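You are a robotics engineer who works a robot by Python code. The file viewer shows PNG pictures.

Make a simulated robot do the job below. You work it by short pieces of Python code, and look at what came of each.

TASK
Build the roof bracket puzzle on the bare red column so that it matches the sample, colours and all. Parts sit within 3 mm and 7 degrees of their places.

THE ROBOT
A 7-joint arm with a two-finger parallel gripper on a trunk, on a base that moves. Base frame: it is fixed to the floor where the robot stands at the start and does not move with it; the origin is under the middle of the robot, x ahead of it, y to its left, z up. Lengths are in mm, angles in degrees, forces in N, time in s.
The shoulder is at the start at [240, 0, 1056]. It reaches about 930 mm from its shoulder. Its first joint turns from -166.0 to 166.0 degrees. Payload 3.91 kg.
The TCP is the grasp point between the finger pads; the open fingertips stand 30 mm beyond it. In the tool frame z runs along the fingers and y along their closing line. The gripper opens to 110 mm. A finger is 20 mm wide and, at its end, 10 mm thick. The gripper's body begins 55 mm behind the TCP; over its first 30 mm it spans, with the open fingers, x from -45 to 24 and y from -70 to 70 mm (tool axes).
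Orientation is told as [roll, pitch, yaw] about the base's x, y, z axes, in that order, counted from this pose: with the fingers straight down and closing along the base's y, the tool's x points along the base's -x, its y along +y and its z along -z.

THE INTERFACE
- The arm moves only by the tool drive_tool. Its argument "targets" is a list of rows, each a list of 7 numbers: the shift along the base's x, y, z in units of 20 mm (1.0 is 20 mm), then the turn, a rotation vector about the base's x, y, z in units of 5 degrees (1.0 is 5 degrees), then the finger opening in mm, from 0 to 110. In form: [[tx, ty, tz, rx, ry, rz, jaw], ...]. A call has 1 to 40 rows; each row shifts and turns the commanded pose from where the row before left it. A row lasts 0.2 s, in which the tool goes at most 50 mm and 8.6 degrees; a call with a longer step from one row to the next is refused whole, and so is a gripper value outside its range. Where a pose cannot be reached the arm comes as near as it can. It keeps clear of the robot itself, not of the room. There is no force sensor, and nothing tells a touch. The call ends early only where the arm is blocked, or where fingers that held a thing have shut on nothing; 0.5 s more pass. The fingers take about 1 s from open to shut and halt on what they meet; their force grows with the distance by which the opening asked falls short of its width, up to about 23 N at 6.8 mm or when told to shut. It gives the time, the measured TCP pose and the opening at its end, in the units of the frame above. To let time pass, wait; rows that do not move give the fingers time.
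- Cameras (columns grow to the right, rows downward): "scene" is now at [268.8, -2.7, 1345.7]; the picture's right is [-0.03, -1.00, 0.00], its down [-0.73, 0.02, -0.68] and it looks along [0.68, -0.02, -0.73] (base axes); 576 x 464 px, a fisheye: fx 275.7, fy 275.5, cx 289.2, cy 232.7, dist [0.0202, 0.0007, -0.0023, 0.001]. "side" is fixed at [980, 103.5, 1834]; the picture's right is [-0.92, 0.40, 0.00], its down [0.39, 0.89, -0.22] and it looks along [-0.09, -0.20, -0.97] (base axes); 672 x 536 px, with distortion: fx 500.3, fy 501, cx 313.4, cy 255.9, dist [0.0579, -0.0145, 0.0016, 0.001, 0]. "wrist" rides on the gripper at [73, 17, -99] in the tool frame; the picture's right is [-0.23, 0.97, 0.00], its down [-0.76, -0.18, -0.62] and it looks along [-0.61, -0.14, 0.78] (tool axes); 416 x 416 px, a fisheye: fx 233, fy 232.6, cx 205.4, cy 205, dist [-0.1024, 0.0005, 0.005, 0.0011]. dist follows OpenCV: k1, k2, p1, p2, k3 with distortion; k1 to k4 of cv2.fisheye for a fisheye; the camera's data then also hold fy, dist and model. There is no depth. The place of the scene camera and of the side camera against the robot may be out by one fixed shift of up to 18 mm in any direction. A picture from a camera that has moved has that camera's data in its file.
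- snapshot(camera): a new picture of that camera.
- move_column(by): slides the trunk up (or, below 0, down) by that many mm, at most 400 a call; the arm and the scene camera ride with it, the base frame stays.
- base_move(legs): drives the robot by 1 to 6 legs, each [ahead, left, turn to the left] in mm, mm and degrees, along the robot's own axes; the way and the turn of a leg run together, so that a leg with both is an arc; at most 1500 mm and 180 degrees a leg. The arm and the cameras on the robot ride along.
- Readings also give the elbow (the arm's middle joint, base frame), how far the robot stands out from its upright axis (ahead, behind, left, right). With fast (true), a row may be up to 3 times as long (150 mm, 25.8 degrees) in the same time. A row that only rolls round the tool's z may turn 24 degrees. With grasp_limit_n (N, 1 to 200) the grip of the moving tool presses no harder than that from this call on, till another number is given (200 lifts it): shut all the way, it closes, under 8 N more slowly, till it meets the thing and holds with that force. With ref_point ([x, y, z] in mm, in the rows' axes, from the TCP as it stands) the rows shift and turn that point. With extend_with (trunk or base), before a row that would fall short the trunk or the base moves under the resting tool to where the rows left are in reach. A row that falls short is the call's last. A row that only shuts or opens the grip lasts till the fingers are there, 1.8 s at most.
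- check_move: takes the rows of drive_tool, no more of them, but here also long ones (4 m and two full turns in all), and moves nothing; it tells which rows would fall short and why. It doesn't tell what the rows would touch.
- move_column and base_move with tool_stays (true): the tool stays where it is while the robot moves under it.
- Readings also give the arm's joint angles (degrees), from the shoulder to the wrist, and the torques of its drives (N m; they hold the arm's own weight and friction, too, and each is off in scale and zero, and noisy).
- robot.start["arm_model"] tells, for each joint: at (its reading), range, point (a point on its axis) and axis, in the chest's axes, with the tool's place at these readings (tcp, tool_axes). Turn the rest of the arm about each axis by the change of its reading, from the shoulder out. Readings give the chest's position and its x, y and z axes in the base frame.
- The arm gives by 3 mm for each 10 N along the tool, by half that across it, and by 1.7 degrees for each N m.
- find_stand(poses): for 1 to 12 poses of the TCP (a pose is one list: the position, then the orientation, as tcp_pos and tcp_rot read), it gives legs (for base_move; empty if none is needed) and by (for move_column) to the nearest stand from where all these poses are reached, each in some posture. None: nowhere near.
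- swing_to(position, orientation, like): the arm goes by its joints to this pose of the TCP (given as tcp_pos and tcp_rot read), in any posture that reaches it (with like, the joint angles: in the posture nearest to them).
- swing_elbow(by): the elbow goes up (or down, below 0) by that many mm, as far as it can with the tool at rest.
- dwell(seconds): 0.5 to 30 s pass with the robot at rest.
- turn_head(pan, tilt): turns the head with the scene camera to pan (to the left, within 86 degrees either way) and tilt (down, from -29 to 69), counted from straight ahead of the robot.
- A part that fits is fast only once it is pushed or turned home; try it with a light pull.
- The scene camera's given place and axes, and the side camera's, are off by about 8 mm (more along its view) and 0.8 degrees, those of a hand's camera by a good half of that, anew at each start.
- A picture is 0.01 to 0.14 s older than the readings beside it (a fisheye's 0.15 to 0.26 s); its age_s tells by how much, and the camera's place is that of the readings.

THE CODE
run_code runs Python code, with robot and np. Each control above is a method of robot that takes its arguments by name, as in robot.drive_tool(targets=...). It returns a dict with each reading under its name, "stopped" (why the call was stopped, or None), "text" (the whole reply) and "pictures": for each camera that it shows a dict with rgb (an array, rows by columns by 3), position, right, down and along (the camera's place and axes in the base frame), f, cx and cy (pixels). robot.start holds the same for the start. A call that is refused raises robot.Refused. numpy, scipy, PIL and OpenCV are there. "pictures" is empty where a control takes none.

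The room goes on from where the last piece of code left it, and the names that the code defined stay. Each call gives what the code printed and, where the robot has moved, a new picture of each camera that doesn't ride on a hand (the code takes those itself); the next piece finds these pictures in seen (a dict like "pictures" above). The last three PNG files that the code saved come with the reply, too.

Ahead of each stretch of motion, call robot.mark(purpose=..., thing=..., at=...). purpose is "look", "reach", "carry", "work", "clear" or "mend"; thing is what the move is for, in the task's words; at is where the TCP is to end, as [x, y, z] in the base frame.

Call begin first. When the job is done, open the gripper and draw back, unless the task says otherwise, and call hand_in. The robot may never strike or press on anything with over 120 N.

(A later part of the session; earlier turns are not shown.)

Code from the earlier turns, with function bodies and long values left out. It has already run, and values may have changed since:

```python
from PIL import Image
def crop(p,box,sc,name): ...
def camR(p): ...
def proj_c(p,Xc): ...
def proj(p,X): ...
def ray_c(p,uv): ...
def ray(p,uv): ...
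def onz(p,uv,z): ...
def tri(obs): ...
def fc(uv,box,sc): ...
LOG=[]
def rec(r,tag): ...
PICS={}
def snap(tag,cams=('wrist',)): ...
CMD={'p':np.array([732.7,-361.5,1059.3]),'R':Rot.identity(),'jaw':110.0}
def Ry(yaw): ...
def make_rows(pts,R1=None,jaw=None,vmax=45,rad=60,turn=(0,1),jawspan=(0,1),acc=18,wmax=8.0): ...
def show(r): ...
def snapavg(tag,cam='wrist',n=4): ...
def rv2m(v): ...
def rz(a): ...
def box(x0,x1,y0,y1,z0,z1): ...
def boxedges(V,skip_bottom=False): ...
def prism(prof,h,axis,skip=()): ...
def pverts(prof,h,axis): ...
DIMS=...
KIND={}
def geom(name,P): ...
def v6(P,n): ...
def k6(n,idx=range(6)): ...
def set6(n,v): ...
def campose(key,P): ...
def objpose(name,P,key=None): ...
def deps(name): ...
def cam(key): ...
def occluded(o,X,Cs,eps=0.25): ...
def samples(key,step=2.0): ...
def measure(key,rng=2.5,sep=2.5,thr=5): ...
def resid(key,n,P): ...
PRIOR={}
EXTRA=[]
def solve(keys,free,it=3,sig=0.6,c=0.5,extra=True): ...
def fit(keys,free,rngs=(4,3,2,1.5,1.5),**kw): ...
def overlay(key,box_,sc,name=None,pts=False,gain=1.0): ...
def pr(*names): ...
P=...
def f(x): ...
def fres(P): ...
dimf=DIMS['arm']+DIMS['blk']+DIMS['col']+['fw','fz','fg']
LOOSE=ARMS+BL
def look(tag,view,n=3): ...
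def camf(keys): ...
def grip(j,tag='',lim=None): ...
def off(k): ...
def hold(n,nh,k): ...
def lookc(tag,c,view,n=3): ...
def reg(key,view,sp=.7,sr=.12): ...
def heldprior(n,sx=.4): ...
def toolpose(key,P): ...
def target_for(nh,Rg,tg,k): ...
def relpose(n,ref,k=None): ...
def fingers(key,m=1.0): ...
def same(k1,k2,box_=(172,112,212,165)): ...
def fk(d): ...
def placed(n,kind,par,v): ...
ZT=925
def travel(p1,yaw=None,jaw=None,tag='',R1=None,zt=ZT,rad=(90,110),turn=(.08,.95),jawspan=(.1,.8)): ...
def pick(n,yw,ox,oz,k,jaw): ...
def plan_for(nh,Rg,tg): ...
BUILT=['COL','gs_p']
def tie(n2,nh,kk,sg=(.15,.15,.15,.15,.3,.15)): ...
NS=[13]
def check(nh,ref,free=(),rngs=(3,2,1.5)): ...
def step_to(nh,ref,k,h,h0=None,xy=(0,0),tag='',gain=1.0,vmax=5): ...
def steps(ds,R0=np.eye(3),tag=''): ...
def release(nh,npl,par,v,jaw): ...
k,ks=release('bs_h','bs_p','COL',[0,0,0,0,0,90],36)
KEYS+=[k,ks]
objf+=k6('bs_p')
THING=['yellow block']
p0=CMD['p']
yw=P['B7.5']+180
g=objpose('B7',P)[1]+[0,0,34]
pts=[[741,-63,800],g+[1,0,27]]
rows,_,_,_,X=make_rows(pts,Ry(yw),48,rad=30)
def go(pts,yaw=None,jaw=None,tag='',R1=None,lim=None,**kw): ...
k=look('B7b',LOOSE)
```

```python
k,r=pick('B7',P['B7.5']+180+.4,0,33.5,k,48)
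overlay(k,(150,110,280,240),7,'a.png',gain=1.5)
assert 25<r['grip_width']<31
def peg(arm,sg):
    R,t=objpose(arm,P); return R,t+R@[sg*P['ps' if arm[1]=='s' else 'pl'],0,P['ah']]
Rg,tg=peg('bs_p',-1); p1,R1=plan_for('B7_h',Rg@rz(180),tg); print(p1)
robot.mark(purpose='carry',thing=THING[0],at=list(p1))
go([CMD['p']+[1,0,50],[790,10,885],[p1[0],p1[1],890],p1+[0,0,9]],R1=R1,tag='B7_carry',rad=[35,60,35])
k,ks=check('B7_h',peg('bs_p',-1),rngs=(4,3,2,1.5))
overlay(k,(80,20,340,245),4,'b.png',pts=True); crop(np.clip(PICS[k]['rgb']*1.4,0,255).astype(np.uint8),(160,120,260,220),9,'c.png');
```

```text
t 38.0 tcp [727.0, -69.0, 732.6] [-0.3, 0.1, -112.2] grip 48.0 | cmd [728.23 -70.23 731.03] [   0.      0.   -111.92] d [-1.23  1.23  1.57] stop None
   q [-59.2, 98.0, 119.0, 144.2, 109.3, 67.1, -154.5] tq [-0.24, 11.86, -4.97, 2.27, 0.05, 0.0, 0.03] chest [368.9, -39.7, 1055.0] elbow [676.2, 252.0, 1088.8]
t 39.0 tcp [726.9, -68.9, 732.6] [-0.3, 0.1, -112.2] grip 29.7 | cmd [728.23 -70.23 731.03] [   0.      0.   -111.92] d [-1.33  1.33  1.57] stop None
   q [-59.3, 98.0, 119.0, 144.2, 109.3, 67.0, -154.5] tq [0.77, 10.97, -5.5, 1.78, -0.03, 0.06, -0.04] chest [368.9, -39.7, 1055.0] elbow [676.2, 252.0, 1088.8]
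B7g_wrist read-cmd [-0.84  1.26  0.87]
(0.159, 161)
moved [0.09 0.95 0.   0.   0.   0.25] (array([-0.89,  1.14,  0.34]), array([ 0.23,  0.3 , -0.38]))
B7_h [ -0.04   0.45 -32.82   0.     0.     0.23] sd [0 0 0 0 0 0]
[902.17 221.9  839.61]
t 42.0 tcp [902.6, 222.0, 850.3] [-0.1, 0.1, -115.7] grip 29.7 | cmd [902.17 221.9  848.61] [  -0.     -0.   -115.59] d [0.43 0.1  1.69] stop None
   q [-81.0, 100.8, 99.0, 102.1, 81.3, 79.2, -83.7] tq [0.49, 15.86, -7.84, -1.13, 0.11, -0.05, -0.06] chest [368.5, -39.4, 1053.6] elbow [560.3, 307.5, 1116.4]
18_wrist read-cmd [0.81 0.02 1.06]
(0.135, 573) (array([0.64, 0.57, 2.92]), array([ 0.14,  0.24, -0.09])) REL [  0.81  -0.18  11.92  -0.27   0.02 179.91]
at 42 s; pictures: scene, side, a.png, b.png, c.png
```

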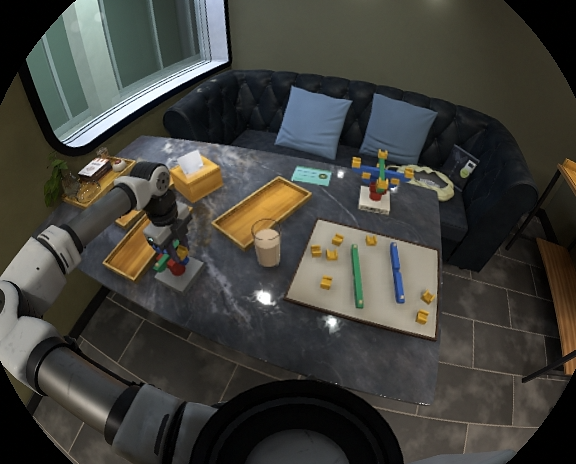

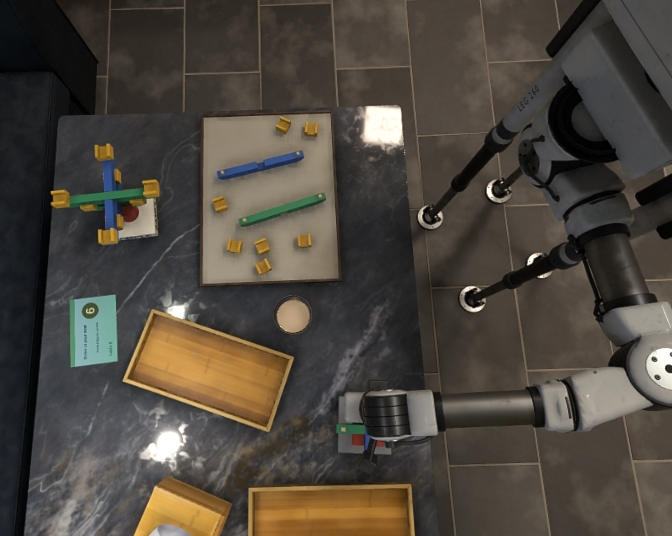

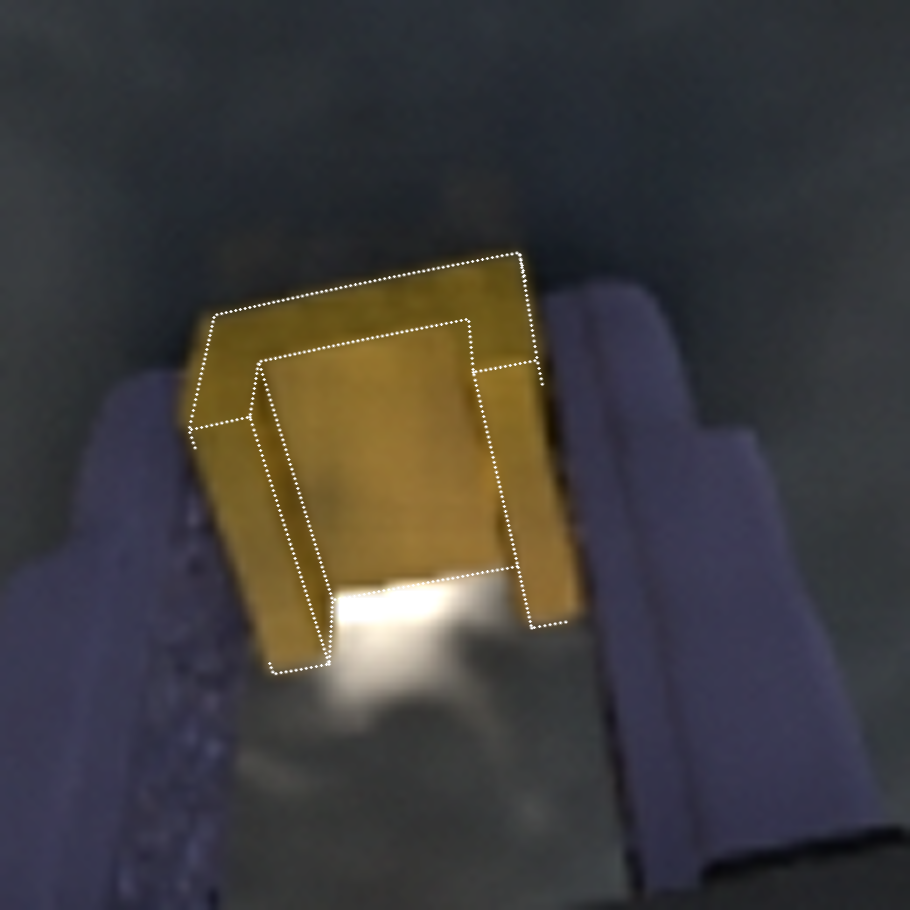

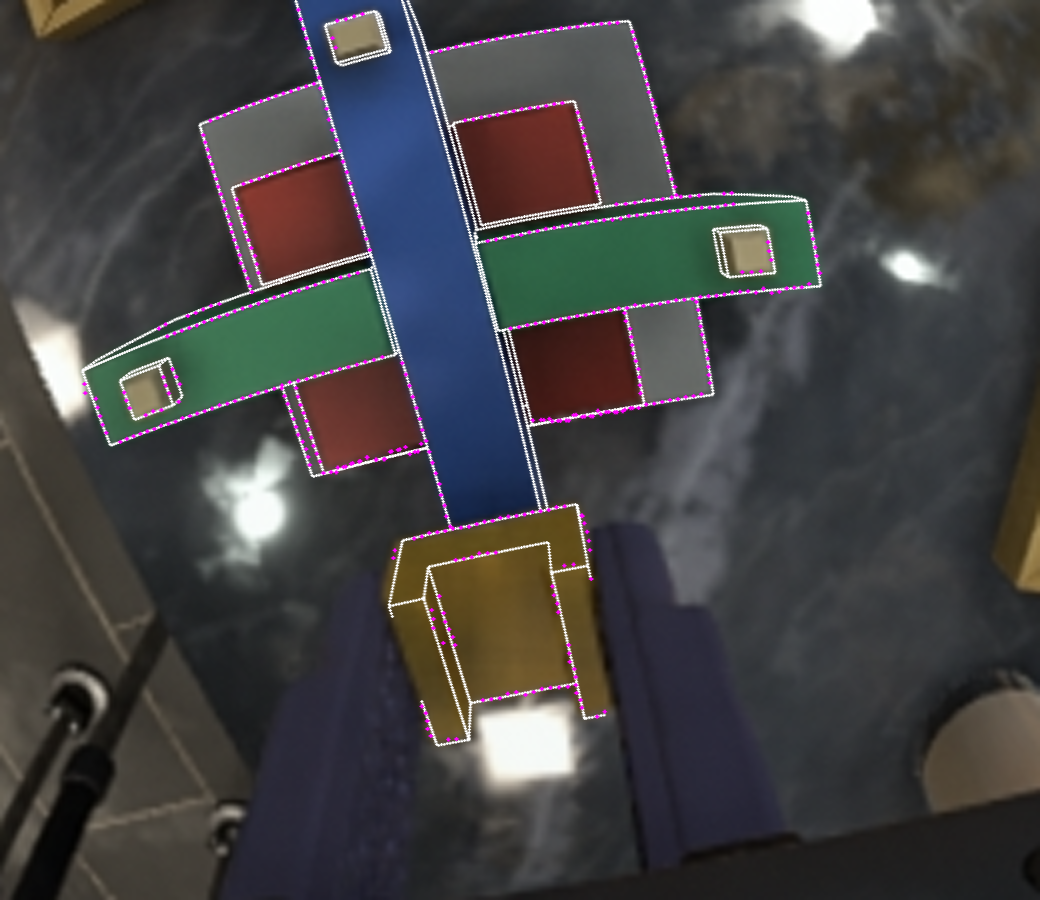

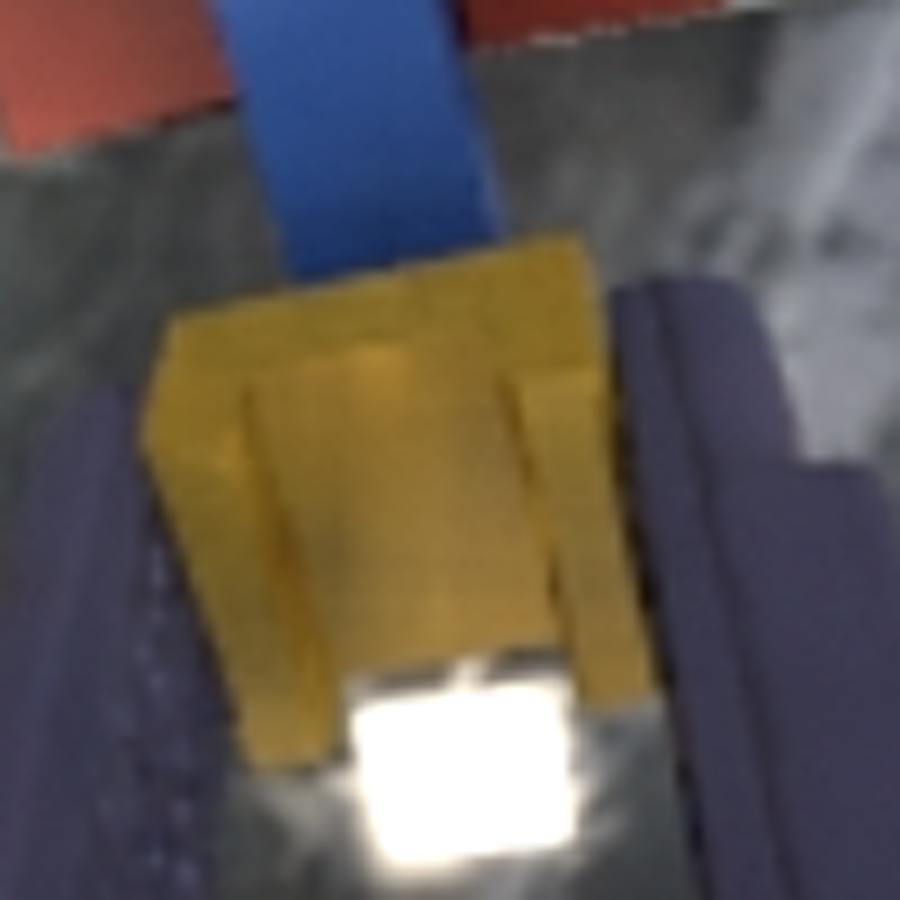

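```python
_geom=geom
def geom(name,P):
    if KIND[name]!='blk': return _geom(name,P)
    l,w,h,f,g,c,cz,co,wb=P['bl']/2,P['bw']/2,P['bh'],P['bf'],P['bg']/2,P['bc'],P['bcz'],P['bco'],P['bwb']/2
    half=[(g,f),(g,h-cz),(g+c,h),(w-co,h),(w,h-cz),(wb,0)]
    prof=half+[(-a,b) for a,b in half[::-1]]
    E=prism(prof,l,'x',skip=(1,10)); wf=wb+(w-wb)*f/(h-cz); C=[pverts([(-wb,0),(wb,0),(wf,f),(-wf,f)],l,'x')]
    for sg in(-1,1): C.append(pverts([(sg*a,b) for a,b in half[:5]+[(wf,f)]],l,'x'))
    return np.array(E,float),C
P.update(bw=30,bwb=30,bc=1,bco=1,bcz=3,bg=17.6); DIMS['blk']=['bl','bw','bh','bf','bg','bc','bcz','bco','bwb']
PRIOR.update(bw=(30.3,.5),bwb=(30,1),bc=(1,1),bco=(1,1),bcz=(3,1.5),bg=(18,1))
dimf=DIMS['arm']+DIMS['blk']+DIMS['col']+['fw','fz','fg']
KEYS+=['B7g_wrist',k,ks]; objf+=k6('B7_h')+k6('B7_2',(0,1,2,5)); del PRIOR['B7_2.2']
EXTRA.append((lambda Q:np.array([(Q['B7_2.2']-Q['B7.2'])/.05]),['B7_2.2','B7.2'])); tie('B7_2','B7_h','B7g_wrist')
PRIOR['B7_h.0']=(0,2);PRIOR['B7_h.2']=(-33,2)
print(fit(KEYS,objf+camf(KEYS)+dimf,rngs=(2,1.5,1.5,1.2))); pr('he','B7','blk','B7_h','gs_p','bs_p','COL','col','arm',k); print(off(k),relpose('B7_h',peg('bs_p',-1),k),P['ztray'])
Image.fromarray(np.hstack([overlay(q,(165,125,245,215),7,gain=1.5,pts=True) for q in('B7b_wrist',k)])).save('a.png')
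Image.fromarray(np.hstack([overlay('4_wrist',(345,105,400,220),8,gain=1.3),crop(PICS['4_wrist'],(345,105,400,220),8,'b.png')])).save('b.png')
```

```text
(0.113, 8023)
he [ 0.63 -0.85 -3.65 -0.18 -0.11 -0.35] sd [0.22 0.16 0.31 0.04 0.05 0.07]
B7 [728.22 -69.6  698.69   0.     0.    68.31] sd [0.37 0.37 0.54 0.   0.   0.48]
{'bl': (26.05, 0.09), 'bw': (29.87, 0.21), 'bh': (20.86, 0.12), 'bf': (11.81, 0.11), 'bg': (16.74, 0.18), 'bc': (0.96, 0.11), 'bcz': (2.32, 0.39), 'bco': (0.83, 0.14), 'bwb': (29.99, 0.18)}
B7_h [ -0.29   0.05 -32.43   0.07  -0.12   0.12] sd [0.27 0.11 0.49 0.09 0.26 0.22]
gs_p [-0.29 -0.4   0.    0.01 -0.01 -0.01] sd [0.07 0.07 0.05 0.05 0.05 0.06]
bs_p [-0.15 -0.68 -0.06  0.    0.   90.13] sd [0.09 0.1  0.24 0.05 0.05 0.09]
COL [924.49 267.49 782.78   0.     0.   -25.42] sd [0.28 0.26 0.4  0.   0.   0.12]
{'cw': (59.8, 0.12), 'cg': (18.73, 0.12), 'ce': (12.49, 0.22), 'ch': (10.91, 0.29), 'plw': (109.21, 0.17), 'plz': (59.94, 0.28), 'plh': (23.15, 0.41)}
{'Ls': (125.91, 0.19), 'Ll': (205.47, 0.29), 'aw': (15.91, 0.03), 'ah': (23.73, 0.07), 'nw': (16.98, 0.12), 'ps': (50.03, 0.08), 'pl': (89.95, 0.16), 'pw': (7.84, 0.06), 'ph': (4.98, 0.11), 'cx': (10.66, 0.39), 'cz': (16.71, 0.33)}
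18_wrist [-0.09  0.53  1.57  0.02  0.16  0.07] sd [0.27 0.29 0.3  0.07 0.07 0.12]
(array([0.72, 0.55, 2.63]), array([ 0.13,  0.21, -0.06])) [  1.06   0.23  12.35  -0.17  -0.1  179.77] 706.4460804384084
at 42 s; pictures: a.png, b.png
```

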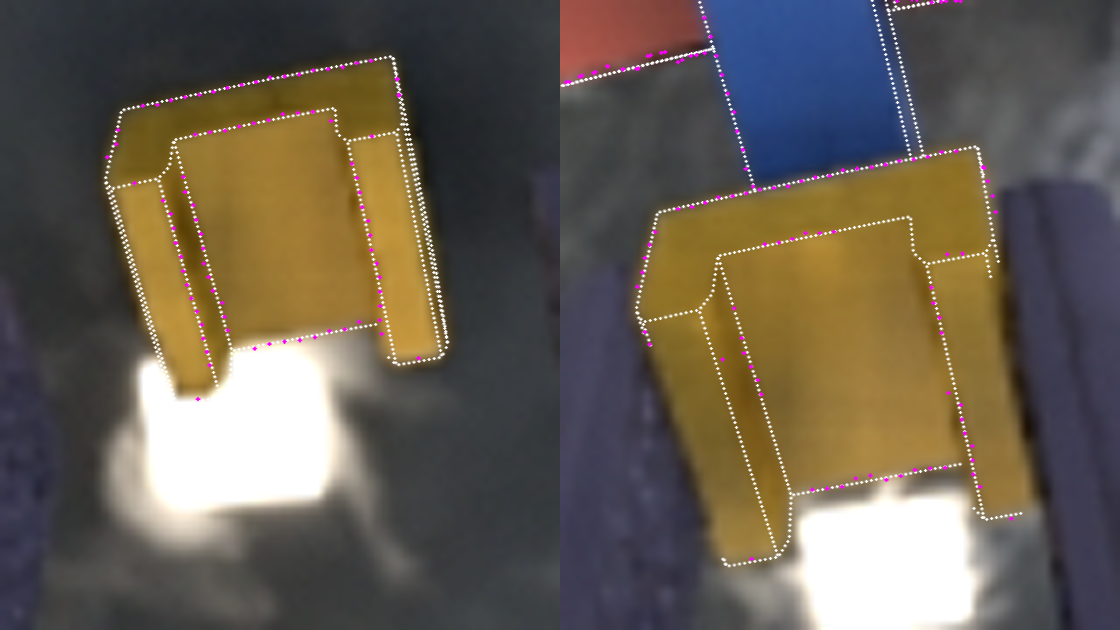

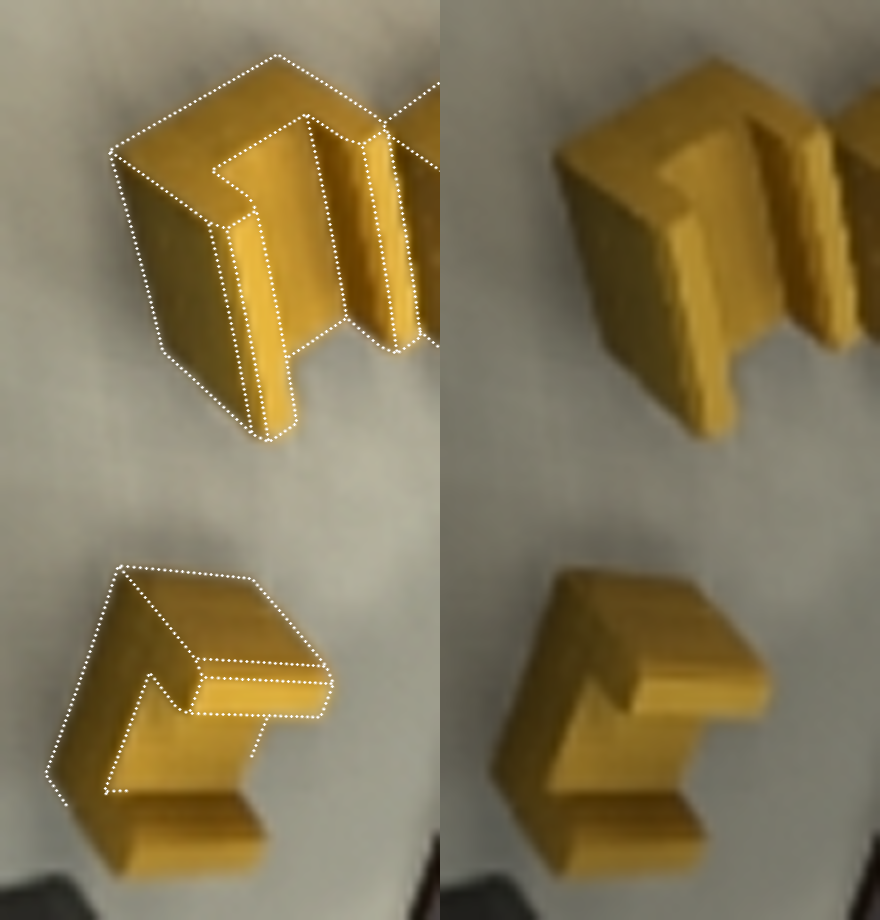

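```python
ref=peg('bs_p',-1)
step_to('B7_h',ref,k,6.8,tag='B7_mouth')
k,ks=check('B7_h',ref)
```

```text
t 42.6 tcp [902.4, 221.4, 843.6] [-0.1, 0.0, -115.7] grip 29.7 | cmd [901.92 220.83 843.06] [  -0.     -0.   -115.59] d [0.48 0.57 0.54] stop None
   q [-81.2, 99.7, 98.8, 102.4, 82.4, 79.6, -84.1] tq [0.29, 16.74, -8.16, -1.07, 0.05, 0.04, -0.09] chest [368.6, -39.3, 1053.5] elbow [554.4, 306.7, 1110.3]
19_wrist read-cmd [-0.16  0.08 -0.53]
(0.124, 573) (array([0.09, 0.63, 1.95]), array([ 0.1 ,  0.11, -0.05])) REL [ -0.19   0.54   6.13  -0.07  -0.08 179.77]
at 43 s; pictures: scene, side
```

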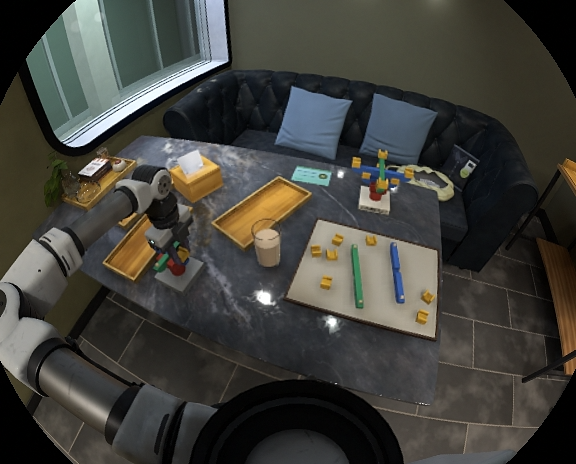

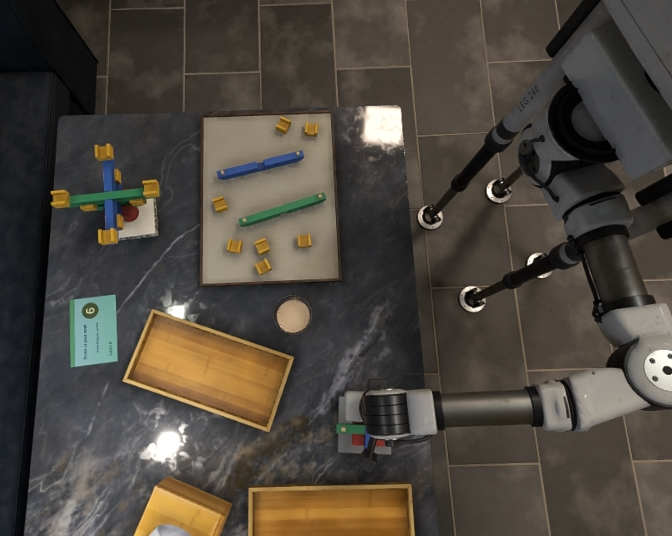

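```python
step_to('B7_h',ref,k,3.2,h0=5.8,tag='B7_in')
def probe(k,ks,names):
    sv=dict(P); svp=dict(PRIOR); fr_=k6(k)+k6(ks)
    for n in names:
        for i,sg in enumerate([1,1,2,.5,3,1]): PRIOR[n+'.%d'%i]=(P[n+'.%d'%i],sg)
        fr_+=k6(n)
    q=fit([k,ks],fr_,rngs=(4,3,2,1.5),extra=False); out={n:v6(P,n)-v6(sv,n) for n in names}
    for n in names: print('  change',n,out[n])
    P.update(sv); PRIOR.update(svp); return out
k,ks=check('B7_h',ref); probe(k,ks,['bs_p'])
overlay(k,(80,0,340,245),4,'b.png');
```

```text
t 43.4 tcp [903.4, 220.8, 841.3] [-0.1, 0.1, -115.7] grip 29.7 | cmd [902.49 220.77 840.13] [  -0.     -0.   -115.59] d [0.91 0.03 1.17] stop None
   q [-81.1, 99.5, 99.0, 102.3, 82.6, 79.4, -84.1] tq [-0.02, 15.41, -8.1, -0.8, 0.12, -0.02, -0.12] chest [368.5, -39.4, 1053.6] elbow [557.3, 307.8, 1110.8]
20_wrist read-cmd [-0.03  0.61  0.75]
(0.12, 525) (array([0.41, 0.55, 0.82]), array([ 0.07,  0.08, -0.08])) REL [  0.06  -0.34   2.07  -0.03  -0.09 179.74]
  change bs_p [-0.04  0.13 -0.52 -0.01  0.5   0.07]
at 43 s; pictures: scene, side, b.png
```

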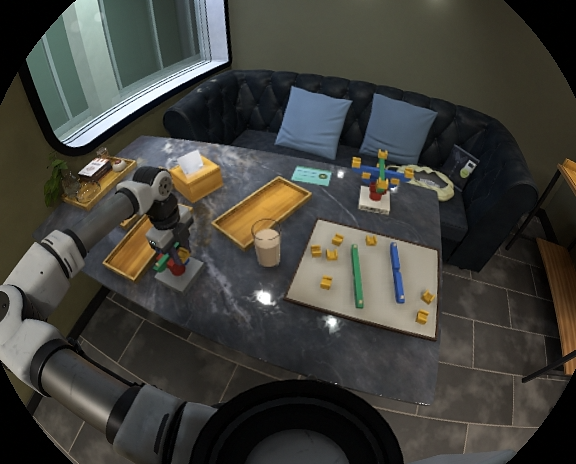

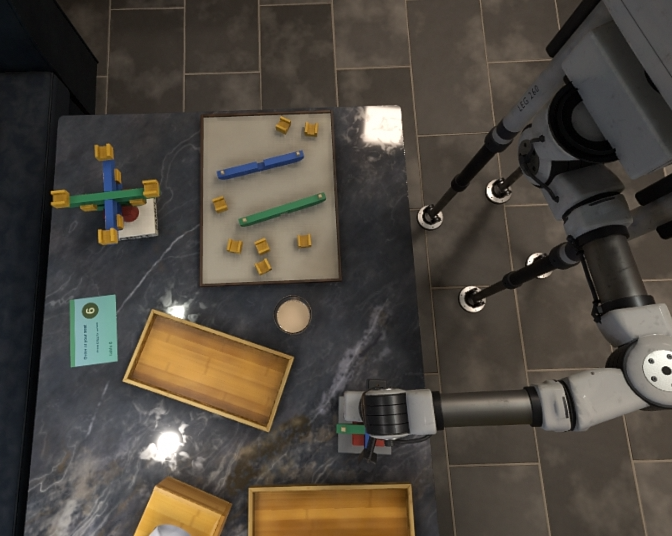

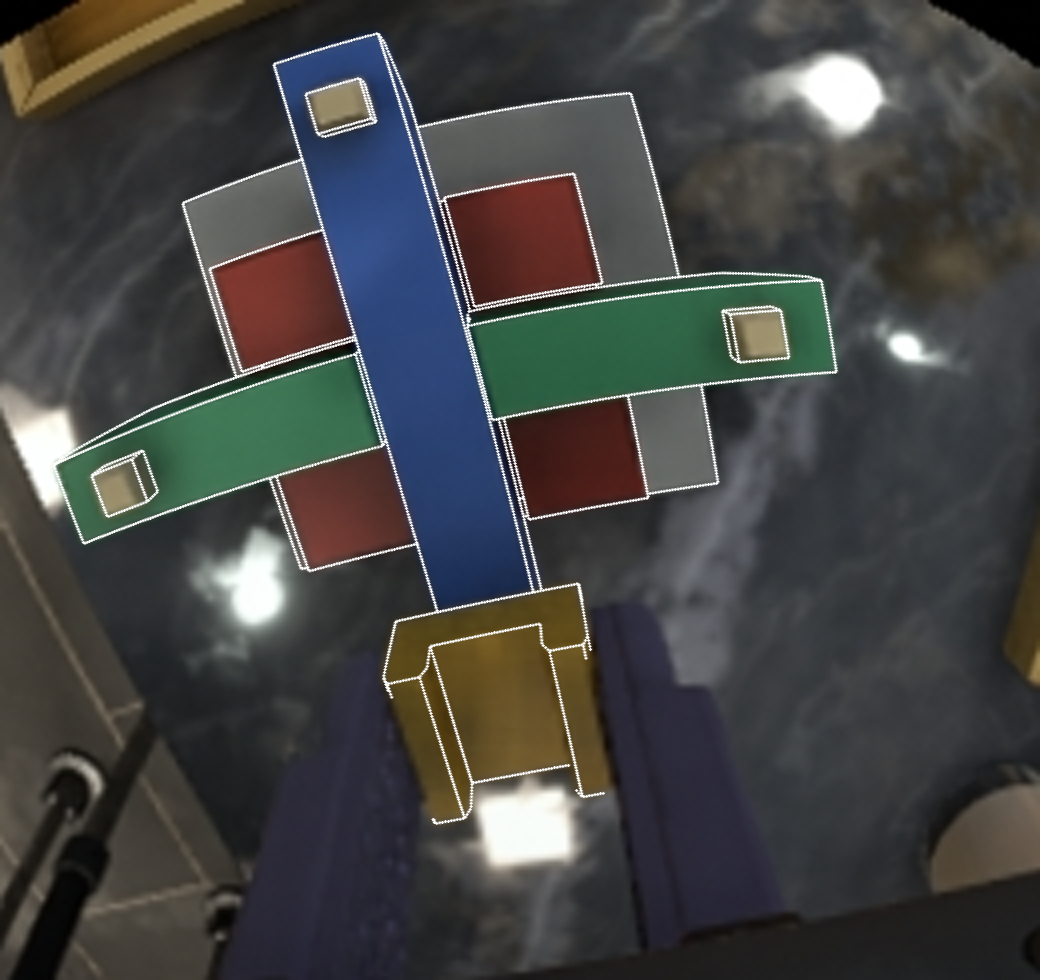

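```python
step_to('B7_h',ref,k,0.5,tag='B7_seat',gain=.5)
k,ks=release('B7_h','B7_p','bs_p',[-50,0,P['ah'],0,0,0],44)
overlay(k,(80,0,340,245),4,'b.png');
a=overlay(ks,(135,205,215,300),7);b=crop(PICS[ks],(135,205,215,300),7,'c.png');Image.fromarray(np.hstack([a,b])).save('c.png')
```

```text
t 43.8 tcp [903.3, 221.4, 840.2] [-0.1, 0.1, -115.7] grip 29.7 | cmd [902.33 220.81 838.56] [  -0.     -0.   -115.59] d [0.97 0.59 1.64] stop None
   q [-81.1, 99.5, 99.1, 102.3, 82.7, 79.3, -84.1] tq [0.56, 14.46, -7.17, -1.48, 0.26, -0.18, 0.01] chest [368.4, -39.4, 1053.6] elbow [557.3, 307.8, 1110.8]
t 44.6 tcp [902.4, 221.5, 838.4] [-0.2, 0.2, -116.1] grip 43.6 | cmd [902.33 220.81 838.56] [  -0.     -0.   -115.59] d [ 0.07  0.69 -0.16] stop None
   q [-81.1, 99.4, 99.2, 102.4, 82.8, 79.2, -83.7] tq [0.39, 15.39, -8.13, -0.97, -0.02, 0.09, -0.02] chest [368.5, -39.4, 1053.5] elbow [557.1, 307.6, 1108.8]
21_wrist read-cmd [-0.38  0.59  0.44]
(0.129, 576)
(array([-0.15,  0.54, -0.05]), array([ 0.16,  0.07, -0.5 ]))
B7_p [-49.82   0.34  24.48   0.03   0.09  -0.16] sd [0.22 0.15 0.41 0.27 0.36 0.34]
at 45 s; pictures: scene, side, b.png, c.png
```

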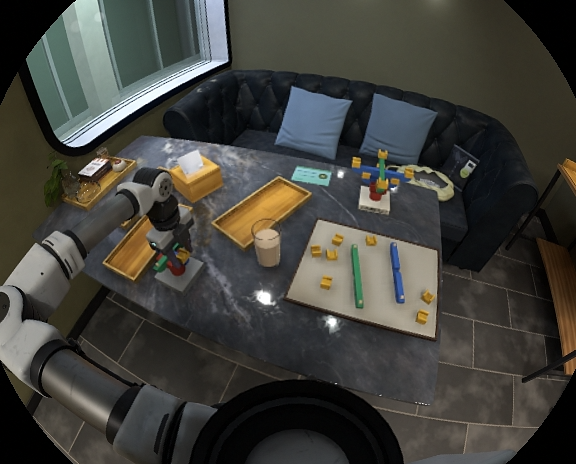

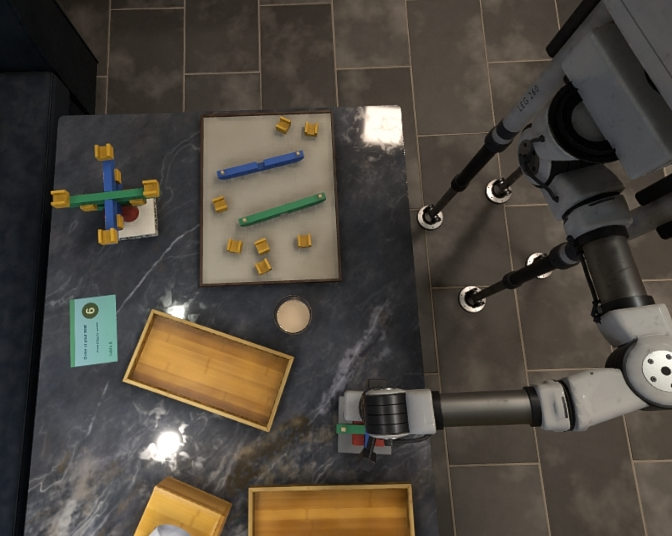

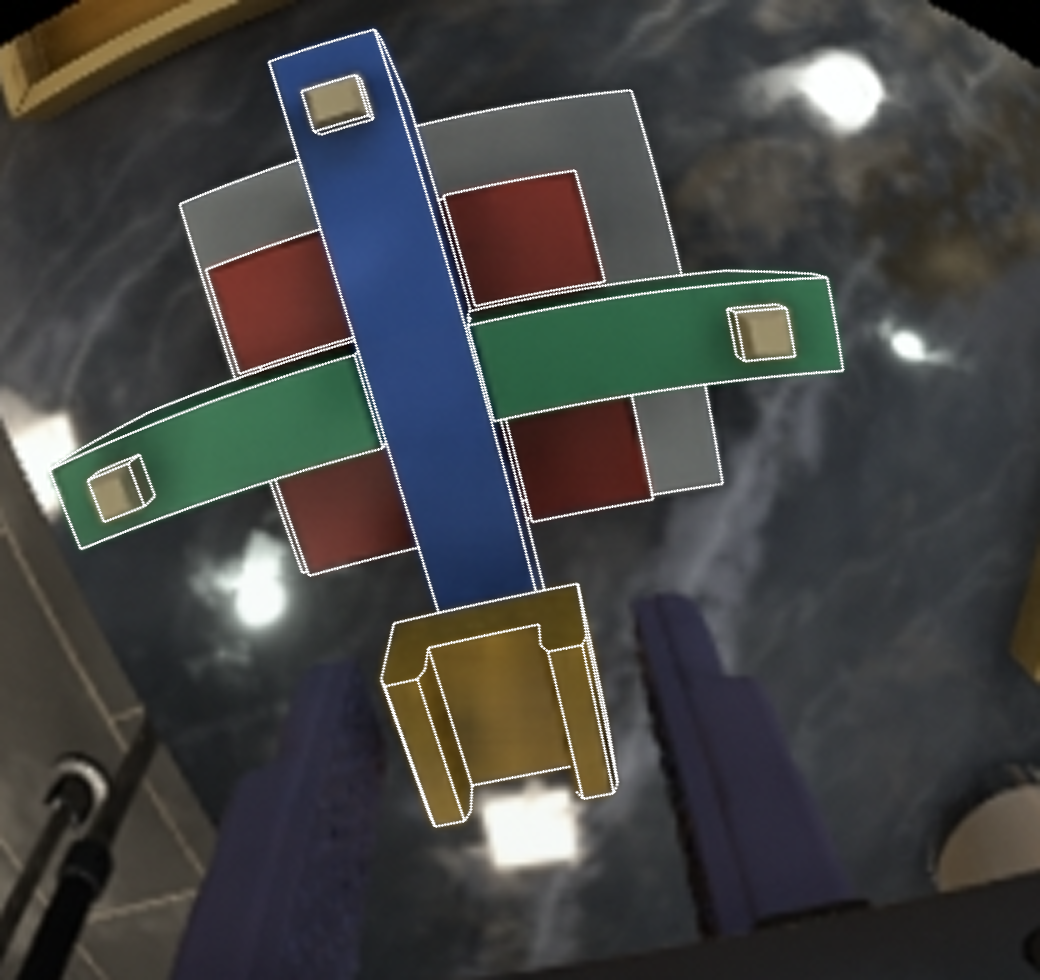

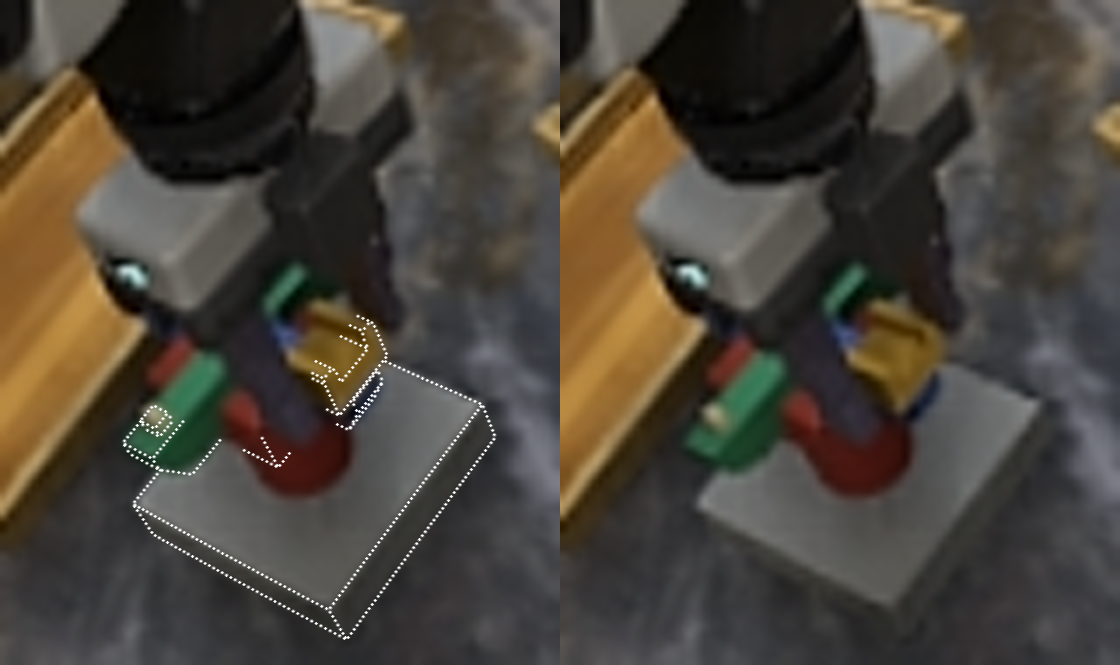

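```python
def clearance(n,yw,jaw,ox=0):
    t=objpose(n,P)[1]+rz(yw)@[ox,0,0]; pts=np.array([[x,sg*y,0] for sg in(-1,1) for x in np.linspace(-10,10,9) for y in np.linspace(jaw/2,jaw/2+10,4)])@rz(yw).T+t; out={}
    for m in LOOSE:
        if m==n: continue
        R,tm=objpose(m,P); q=np.abs((pts-tm)@R)[:,:2]; hw=(13,15) if KIND[m]=='blk' else (103,8)
        out[m]=round(float(np.linalg.norm(np.maximum(q-hw,0),axis=1).min()),1)
    return sorted(out.items(),key=lambda a:a[1])[:2]
def reach(n,yw,jaw=44,ox=0,oz=33.5,zt=ZT,**kw):
    g=objpose(n,P)[1]+rz(yw)@[ox,0,oz]; print('clear',clearance(n,yw,jaw,ox))
    robot.mark(purpose='reach',thing=THING[0],at=[float(v) for v in g])
    travel(g+[0,0,30],yw,jaw,n+'_hover',zt=zt,**kw)
    k=look(n+'a',LOOSE); v0=v6(P,n)
    for i in(0,1): PRIOR[n+'.%d'%i]=(v0[i],.3)
    print(fit([k],k6(k)+k6(n,(0,1,5)),rngs=(4,3,2,1.5),extra=False),off(k),'change',v6(P,n)-v0); overlay(k,(20,0,416,260),3,'a.png'); return k
def keep(k,ks,npl,z):
    global objf
    KEYS.extend([k]); objf+=k6(npl); PRIOR[npl+'.3']=(0,.05); PRIOR[npl+'.4']=(0,.05); PRIOR[npl+'.2']=(z,.3)
keep(k,ks,'B7_p',24)
k=reach('B3',P['B3.5']+180,rad=(50,90))
```

```text
clear [('B4', 11.9), ('B5', 32.1)]
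16 every row is in reach min z near glass 925.0
t 48.4 tcp [1033.3, -198.3, 769.3] [-0.3, 0.2, -124.5] grip 43.6 | cmd [1032.41 -199.12  769.95] [   0.    0. -124.] d [ 0.89  0.82 -0.65] stop None
   q [-22.9, 93.9, 106.8, 81.0, 83.1, 74.5, -112.0] tq [0.04, 18.65, -7.38, -0.97, 0.05, -0.08, -0.05] chest [368.3, -39.2, 1055.9] elbow [813.4, 74.1, 1071.3]
B3a_wrist read-cmd [ 0.32  0.42 -0.09]
(0.108, 301) (array([ 0.91,  0.06, -0.18]), array([ 0.26,  0.28, -0.51])) change [ 0.03 -0.12  0.    0.    0.   -0.1 ]
at 48 s; pictures: scene, side, a.png
```

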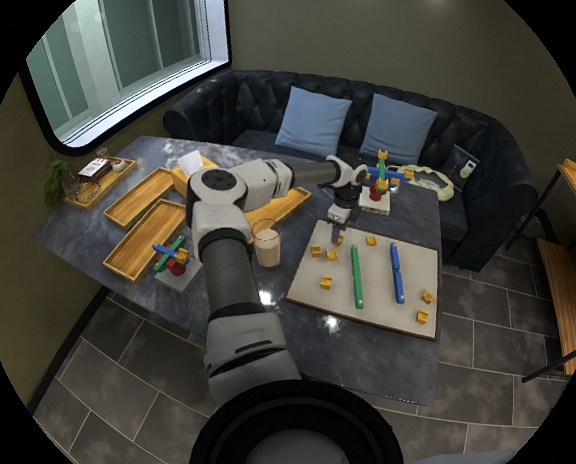

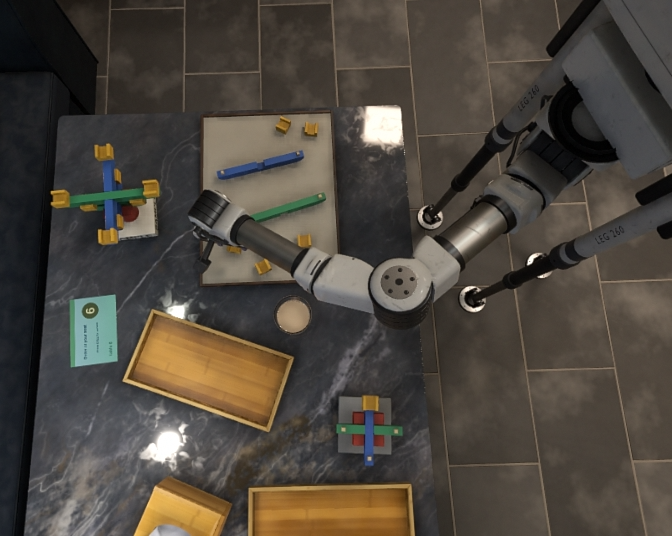

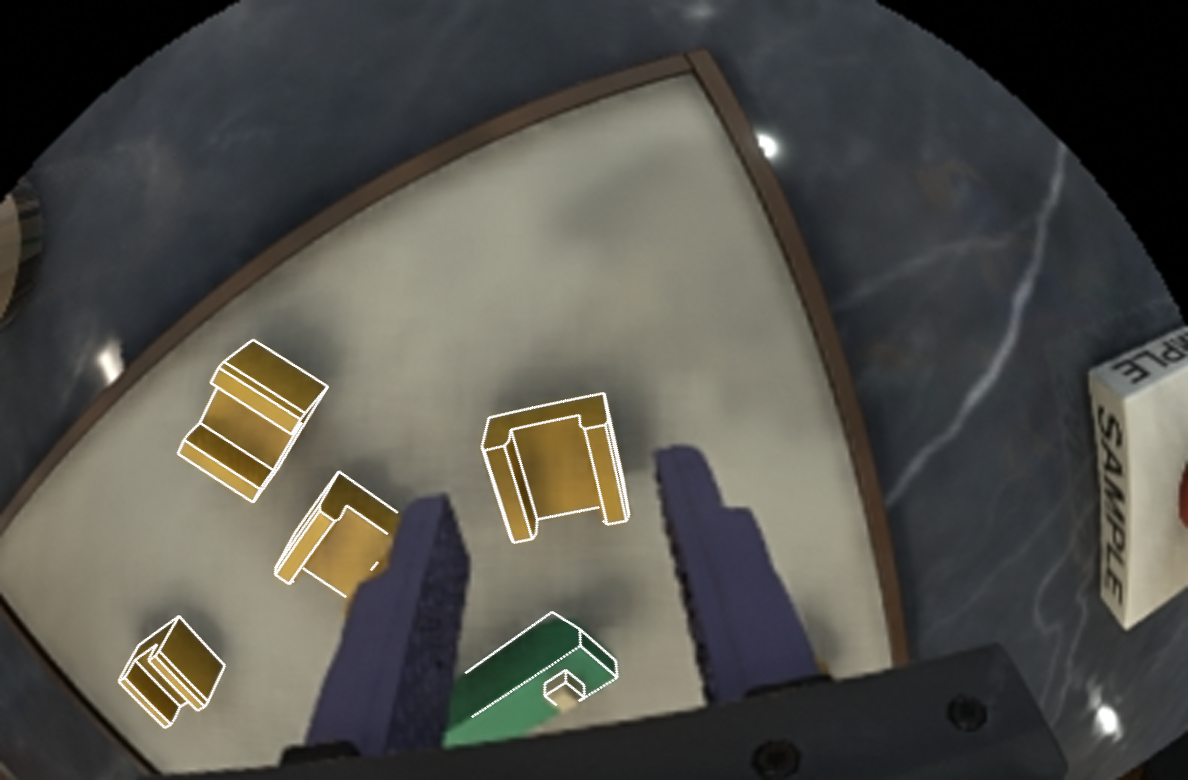

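```python
def carry_block(n,yw,k,arm,sg,flip,jaw=44,zt=ZT,h=8.0,**kw):
    k,r=pick(n,yw,0,33.5,k,jaw)
    overlay(k,(150,110,280,240),5,'a.png')
    assert 28<r['grip_width']<31
    ref=peg(arm,sg); p1,R1=plan_for(n+'_h',ref[0]@rz(flip),ref[1])
    R1=Ry(R1.as_euler('xyz',degrees=True)[2])
    robot.mark(purpose='carry',thing=THING[0],at=[float(v) for v in p1])
    travel(p1+[-.3,-.5,h],R1=R1,tag=n+'_carry',zt=zt,**kw)
    k,ks=check(n+'_h',ref,free=k6(n+'_h'),rngs=(4,3,2,1.5)); pr(n+'_h')
    overlay(k,(60,0,360,260),4,'b.png',pts=True); return k,ks,ref
KEYS.append(k)
k,ks,ref=carry_block('B3',P['B3.5']+180+.4,k,'bs_p',1,180,rad=(80,55))
```

```text
t 49.5 tcp [1032.8, -199.4, 740.5] [-0.5, 0.1, -123.9] grip 43.6 | cmd [1031.53 -199.29  740.13] [   0.     0.  -123.7] d [ 1.27 -0.11  0.37] stop None
   q [-22.2, 91.6, 108.7, 79.8, 84.9, 72.4, -112.5] tq [-0.06, 18.94, -7.45, -0.96, 0.15, 0.01, -0.07] chest [368.4, -39.2, 1055.9] elbow [814.5, 64.2, 1053.0]
t 50.4 tcp [1032.7, -199.4, 740.6] [-0.5, 0.1, -123.9] grip 29.4 | cmd [1031.53 -199.29  740.13] [   0.     0.  -123.7] d [ 1.17 -0.11  0.47] stop None
   q [-22.2, 91.6, 108.7, 79.8, 84.9, 72.3, -112.5] tq [0.32, 18.88, -8.26, -1.26, 0.04, 0.01, 0.0] chest [368.3, -39.2, 1055.9] elbow [815.1, 67.3, 1055.5]
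B3g_wrist read-cmd [ 0.84 -0.06 -0.23]
(0.11, 298)
moved [ 0.18  0.29  0.    0.    0.   -0.53] (array([ 0.77, -0.25, -0.15]), array([ 0.36,  0.31, -0.23]))
B3_h [ -0.44  -0.08 -33.53   0.     0.    -0.71] sd [0 0 0 0 0 0]
18 every row is in reach min z near glass 924.804480240224
t 54.4 tcp [946.7, 311.9, 847.8] [-0.3, 0.0, -115.0] grip 29.4 | cmd [945.04 311.25 847.98] [   0.      0.   -114.59] d [ 1.66  0.65 -0.18] stop None
   q [-76.0, 98.1, 99.9, 81.1, 80.5, 81.8, -68.6] tq [0.49, 19.36, -7.91, -1.54, 0.13, -0.05, -0.06] chest [368.3, -39.2, 1055.8] elbow [590.4, 299.2, 1100.8]
22_wrist read-cmd [ 0.74  0.05 -0.55]
(0.16, 401) (array([-0.21,  1.41,  0.  ]), array([ 0.16,  0.2 , -0.57])) REL [   0.71    0.93    8.18   -0.24   -0.01 -179.92]
B3_h [ -0.5   -0.02 -33.36   0.01  -0.07  -0.05] sd [0.17 0.09 0.29 0.1  0.4  0.25]
at 54 s; pictures: scene, side, a.png, b.png
```

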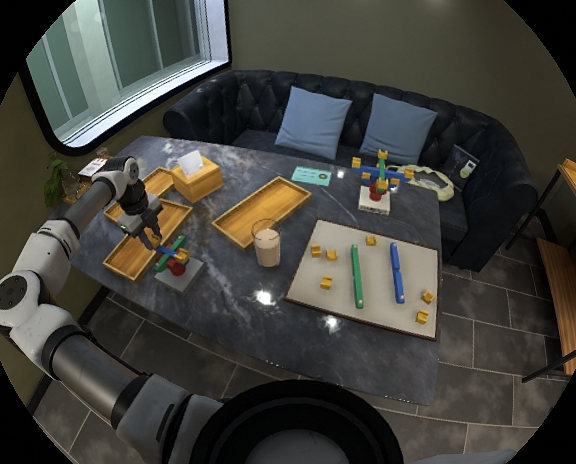

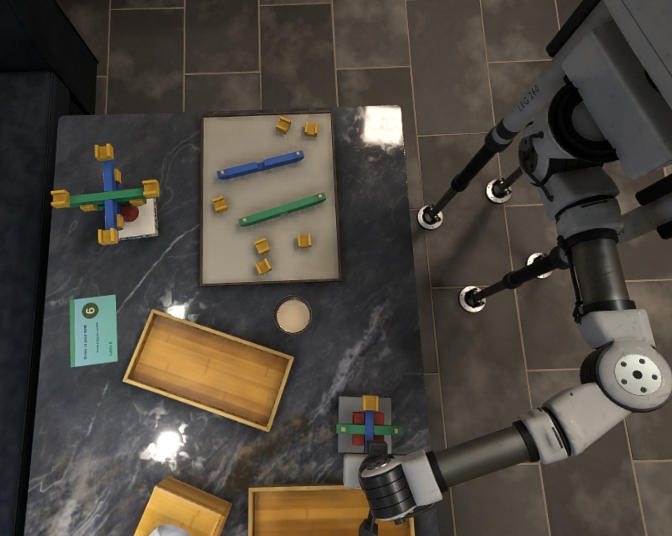

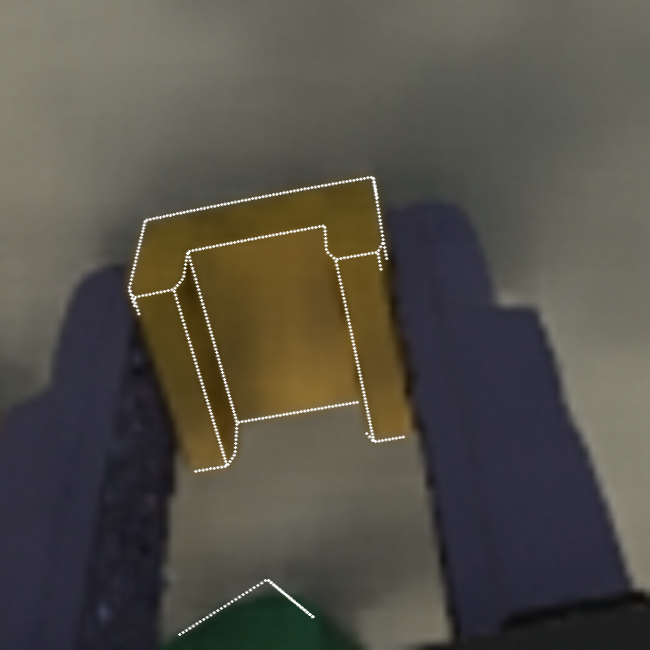

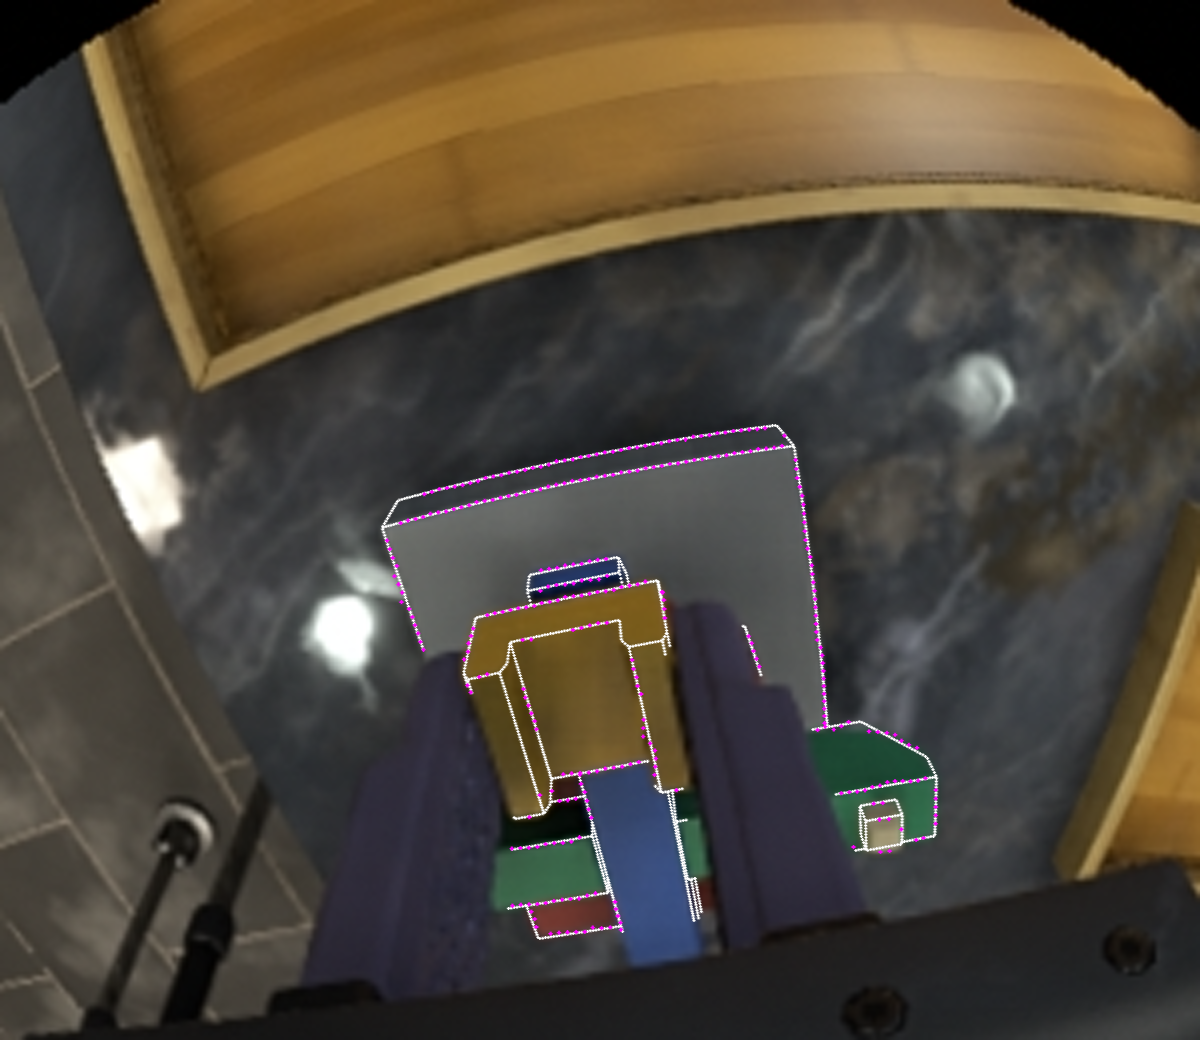

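```python
def loosen(names,sg=(.2,.2,.2)):
    fr_=[]
    for n in names:
        for i,s_ in zip((0,1,5),sg): PRIOR[n+'.%d'%i]=(P[n+'.%d'%i],s_)
        fr_+=k6(n,(0,1,5))
    return fr_
print(fit([k,ks],k6(k)+k6(ks)+loosen(['bs_p','gs_p']),rngs=(1.5,),extra=False)); pr('bs_p','gs_p'); ref=peg('bs_p',1); print(relpose('B3_h',ref,k))
step_to('B3_h',ref,k,6.5,tag='B3_mouth',gain=.85)
k,ks=check('B3_h',ref)
rel=relpose('B3_h',ref,k)
if np.abs(rel[:2]).max()<.7:
    step_to('B3_h',ref,k,3.0,h0=5.8,tag='B3_in',gain=.7); k,ks=check('B3_h',ref); probe(k,ks,['bs_p'])
overlay(k,(130,90,320,250),6,'b.png');
```

```text
(0.162, 400)
bs_p [-0.1  -0.67 -0.06  0.    0.   90.09] sd [0.15 0.15 0.89 0.44 1.13 0.19]
gs_p [-0.28 -0.44  0.    0.01 -0.01 -0.04] sd [0.16 0.15 0.05 0.05 0.05 0.15]
[   0.69    0.98    8.2    -0.25   -0.   -179.9 ]
t 54.9 tcp [945.1, 311.7, 847.6] [-0.3, 0.0, -115.1] grip 29.4 | cmd [945.53 310.36 846.28] [   0.      0.   -114.59] d [-0.43  1.34  1.32] stop None
   q [-76.0, 98.0, 100.0, 81.1, 80.5, 81.7, -68.6] tq [0.39, 18.02, -8.09, -1.69, 0.09, -0.1, -0.05] chest [368.3, -39.2, 1055.8] elbow [590.4, 299.2, 1100.8]
23_wrist read-cmd [-0.65  1.48  0.62]
(0.155, 398) (array([-0.27,  1.53,  0.68]), array([ 0.13,  0.19, -0.59])) REL [   0.18    0.27    7.15   -0.22   -0.02 -179.9 ]
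t 55.6 tcp [945.6, 312.5, 843.4] [-0.3, 0.0, -115.1] grip 29.4 | cmd [945.65 310.16 842.13] [   0.      0.   -114.59] d [-0.05  2.34  1.27] stop None
   q [-75.9, 97.7, 100.3, 81.1, 80.8, 81.4, -68.6] tq [0.22, 18.49, -8.2, -1.43, 0.13, -0.11, -0.14] chest [368.4, -39.2, 1055.8] elbow [589.7, 296.9, 1096.9]
24_wrist read-cmd [-0.22  1.45  0.56]
(0.147, 369) (array([-0.59,  1.5 ,  1.22]), array([ 0.14,  0.17, -0.58])) REL [  -0.1     0.34    3.54   -0.2    -0.   -179.89]
  change bs_p [ 0.01  0.6  -0.45  0.02 -0.74 -0.09]
at 56 s; pictures: scene, side, b.png
```

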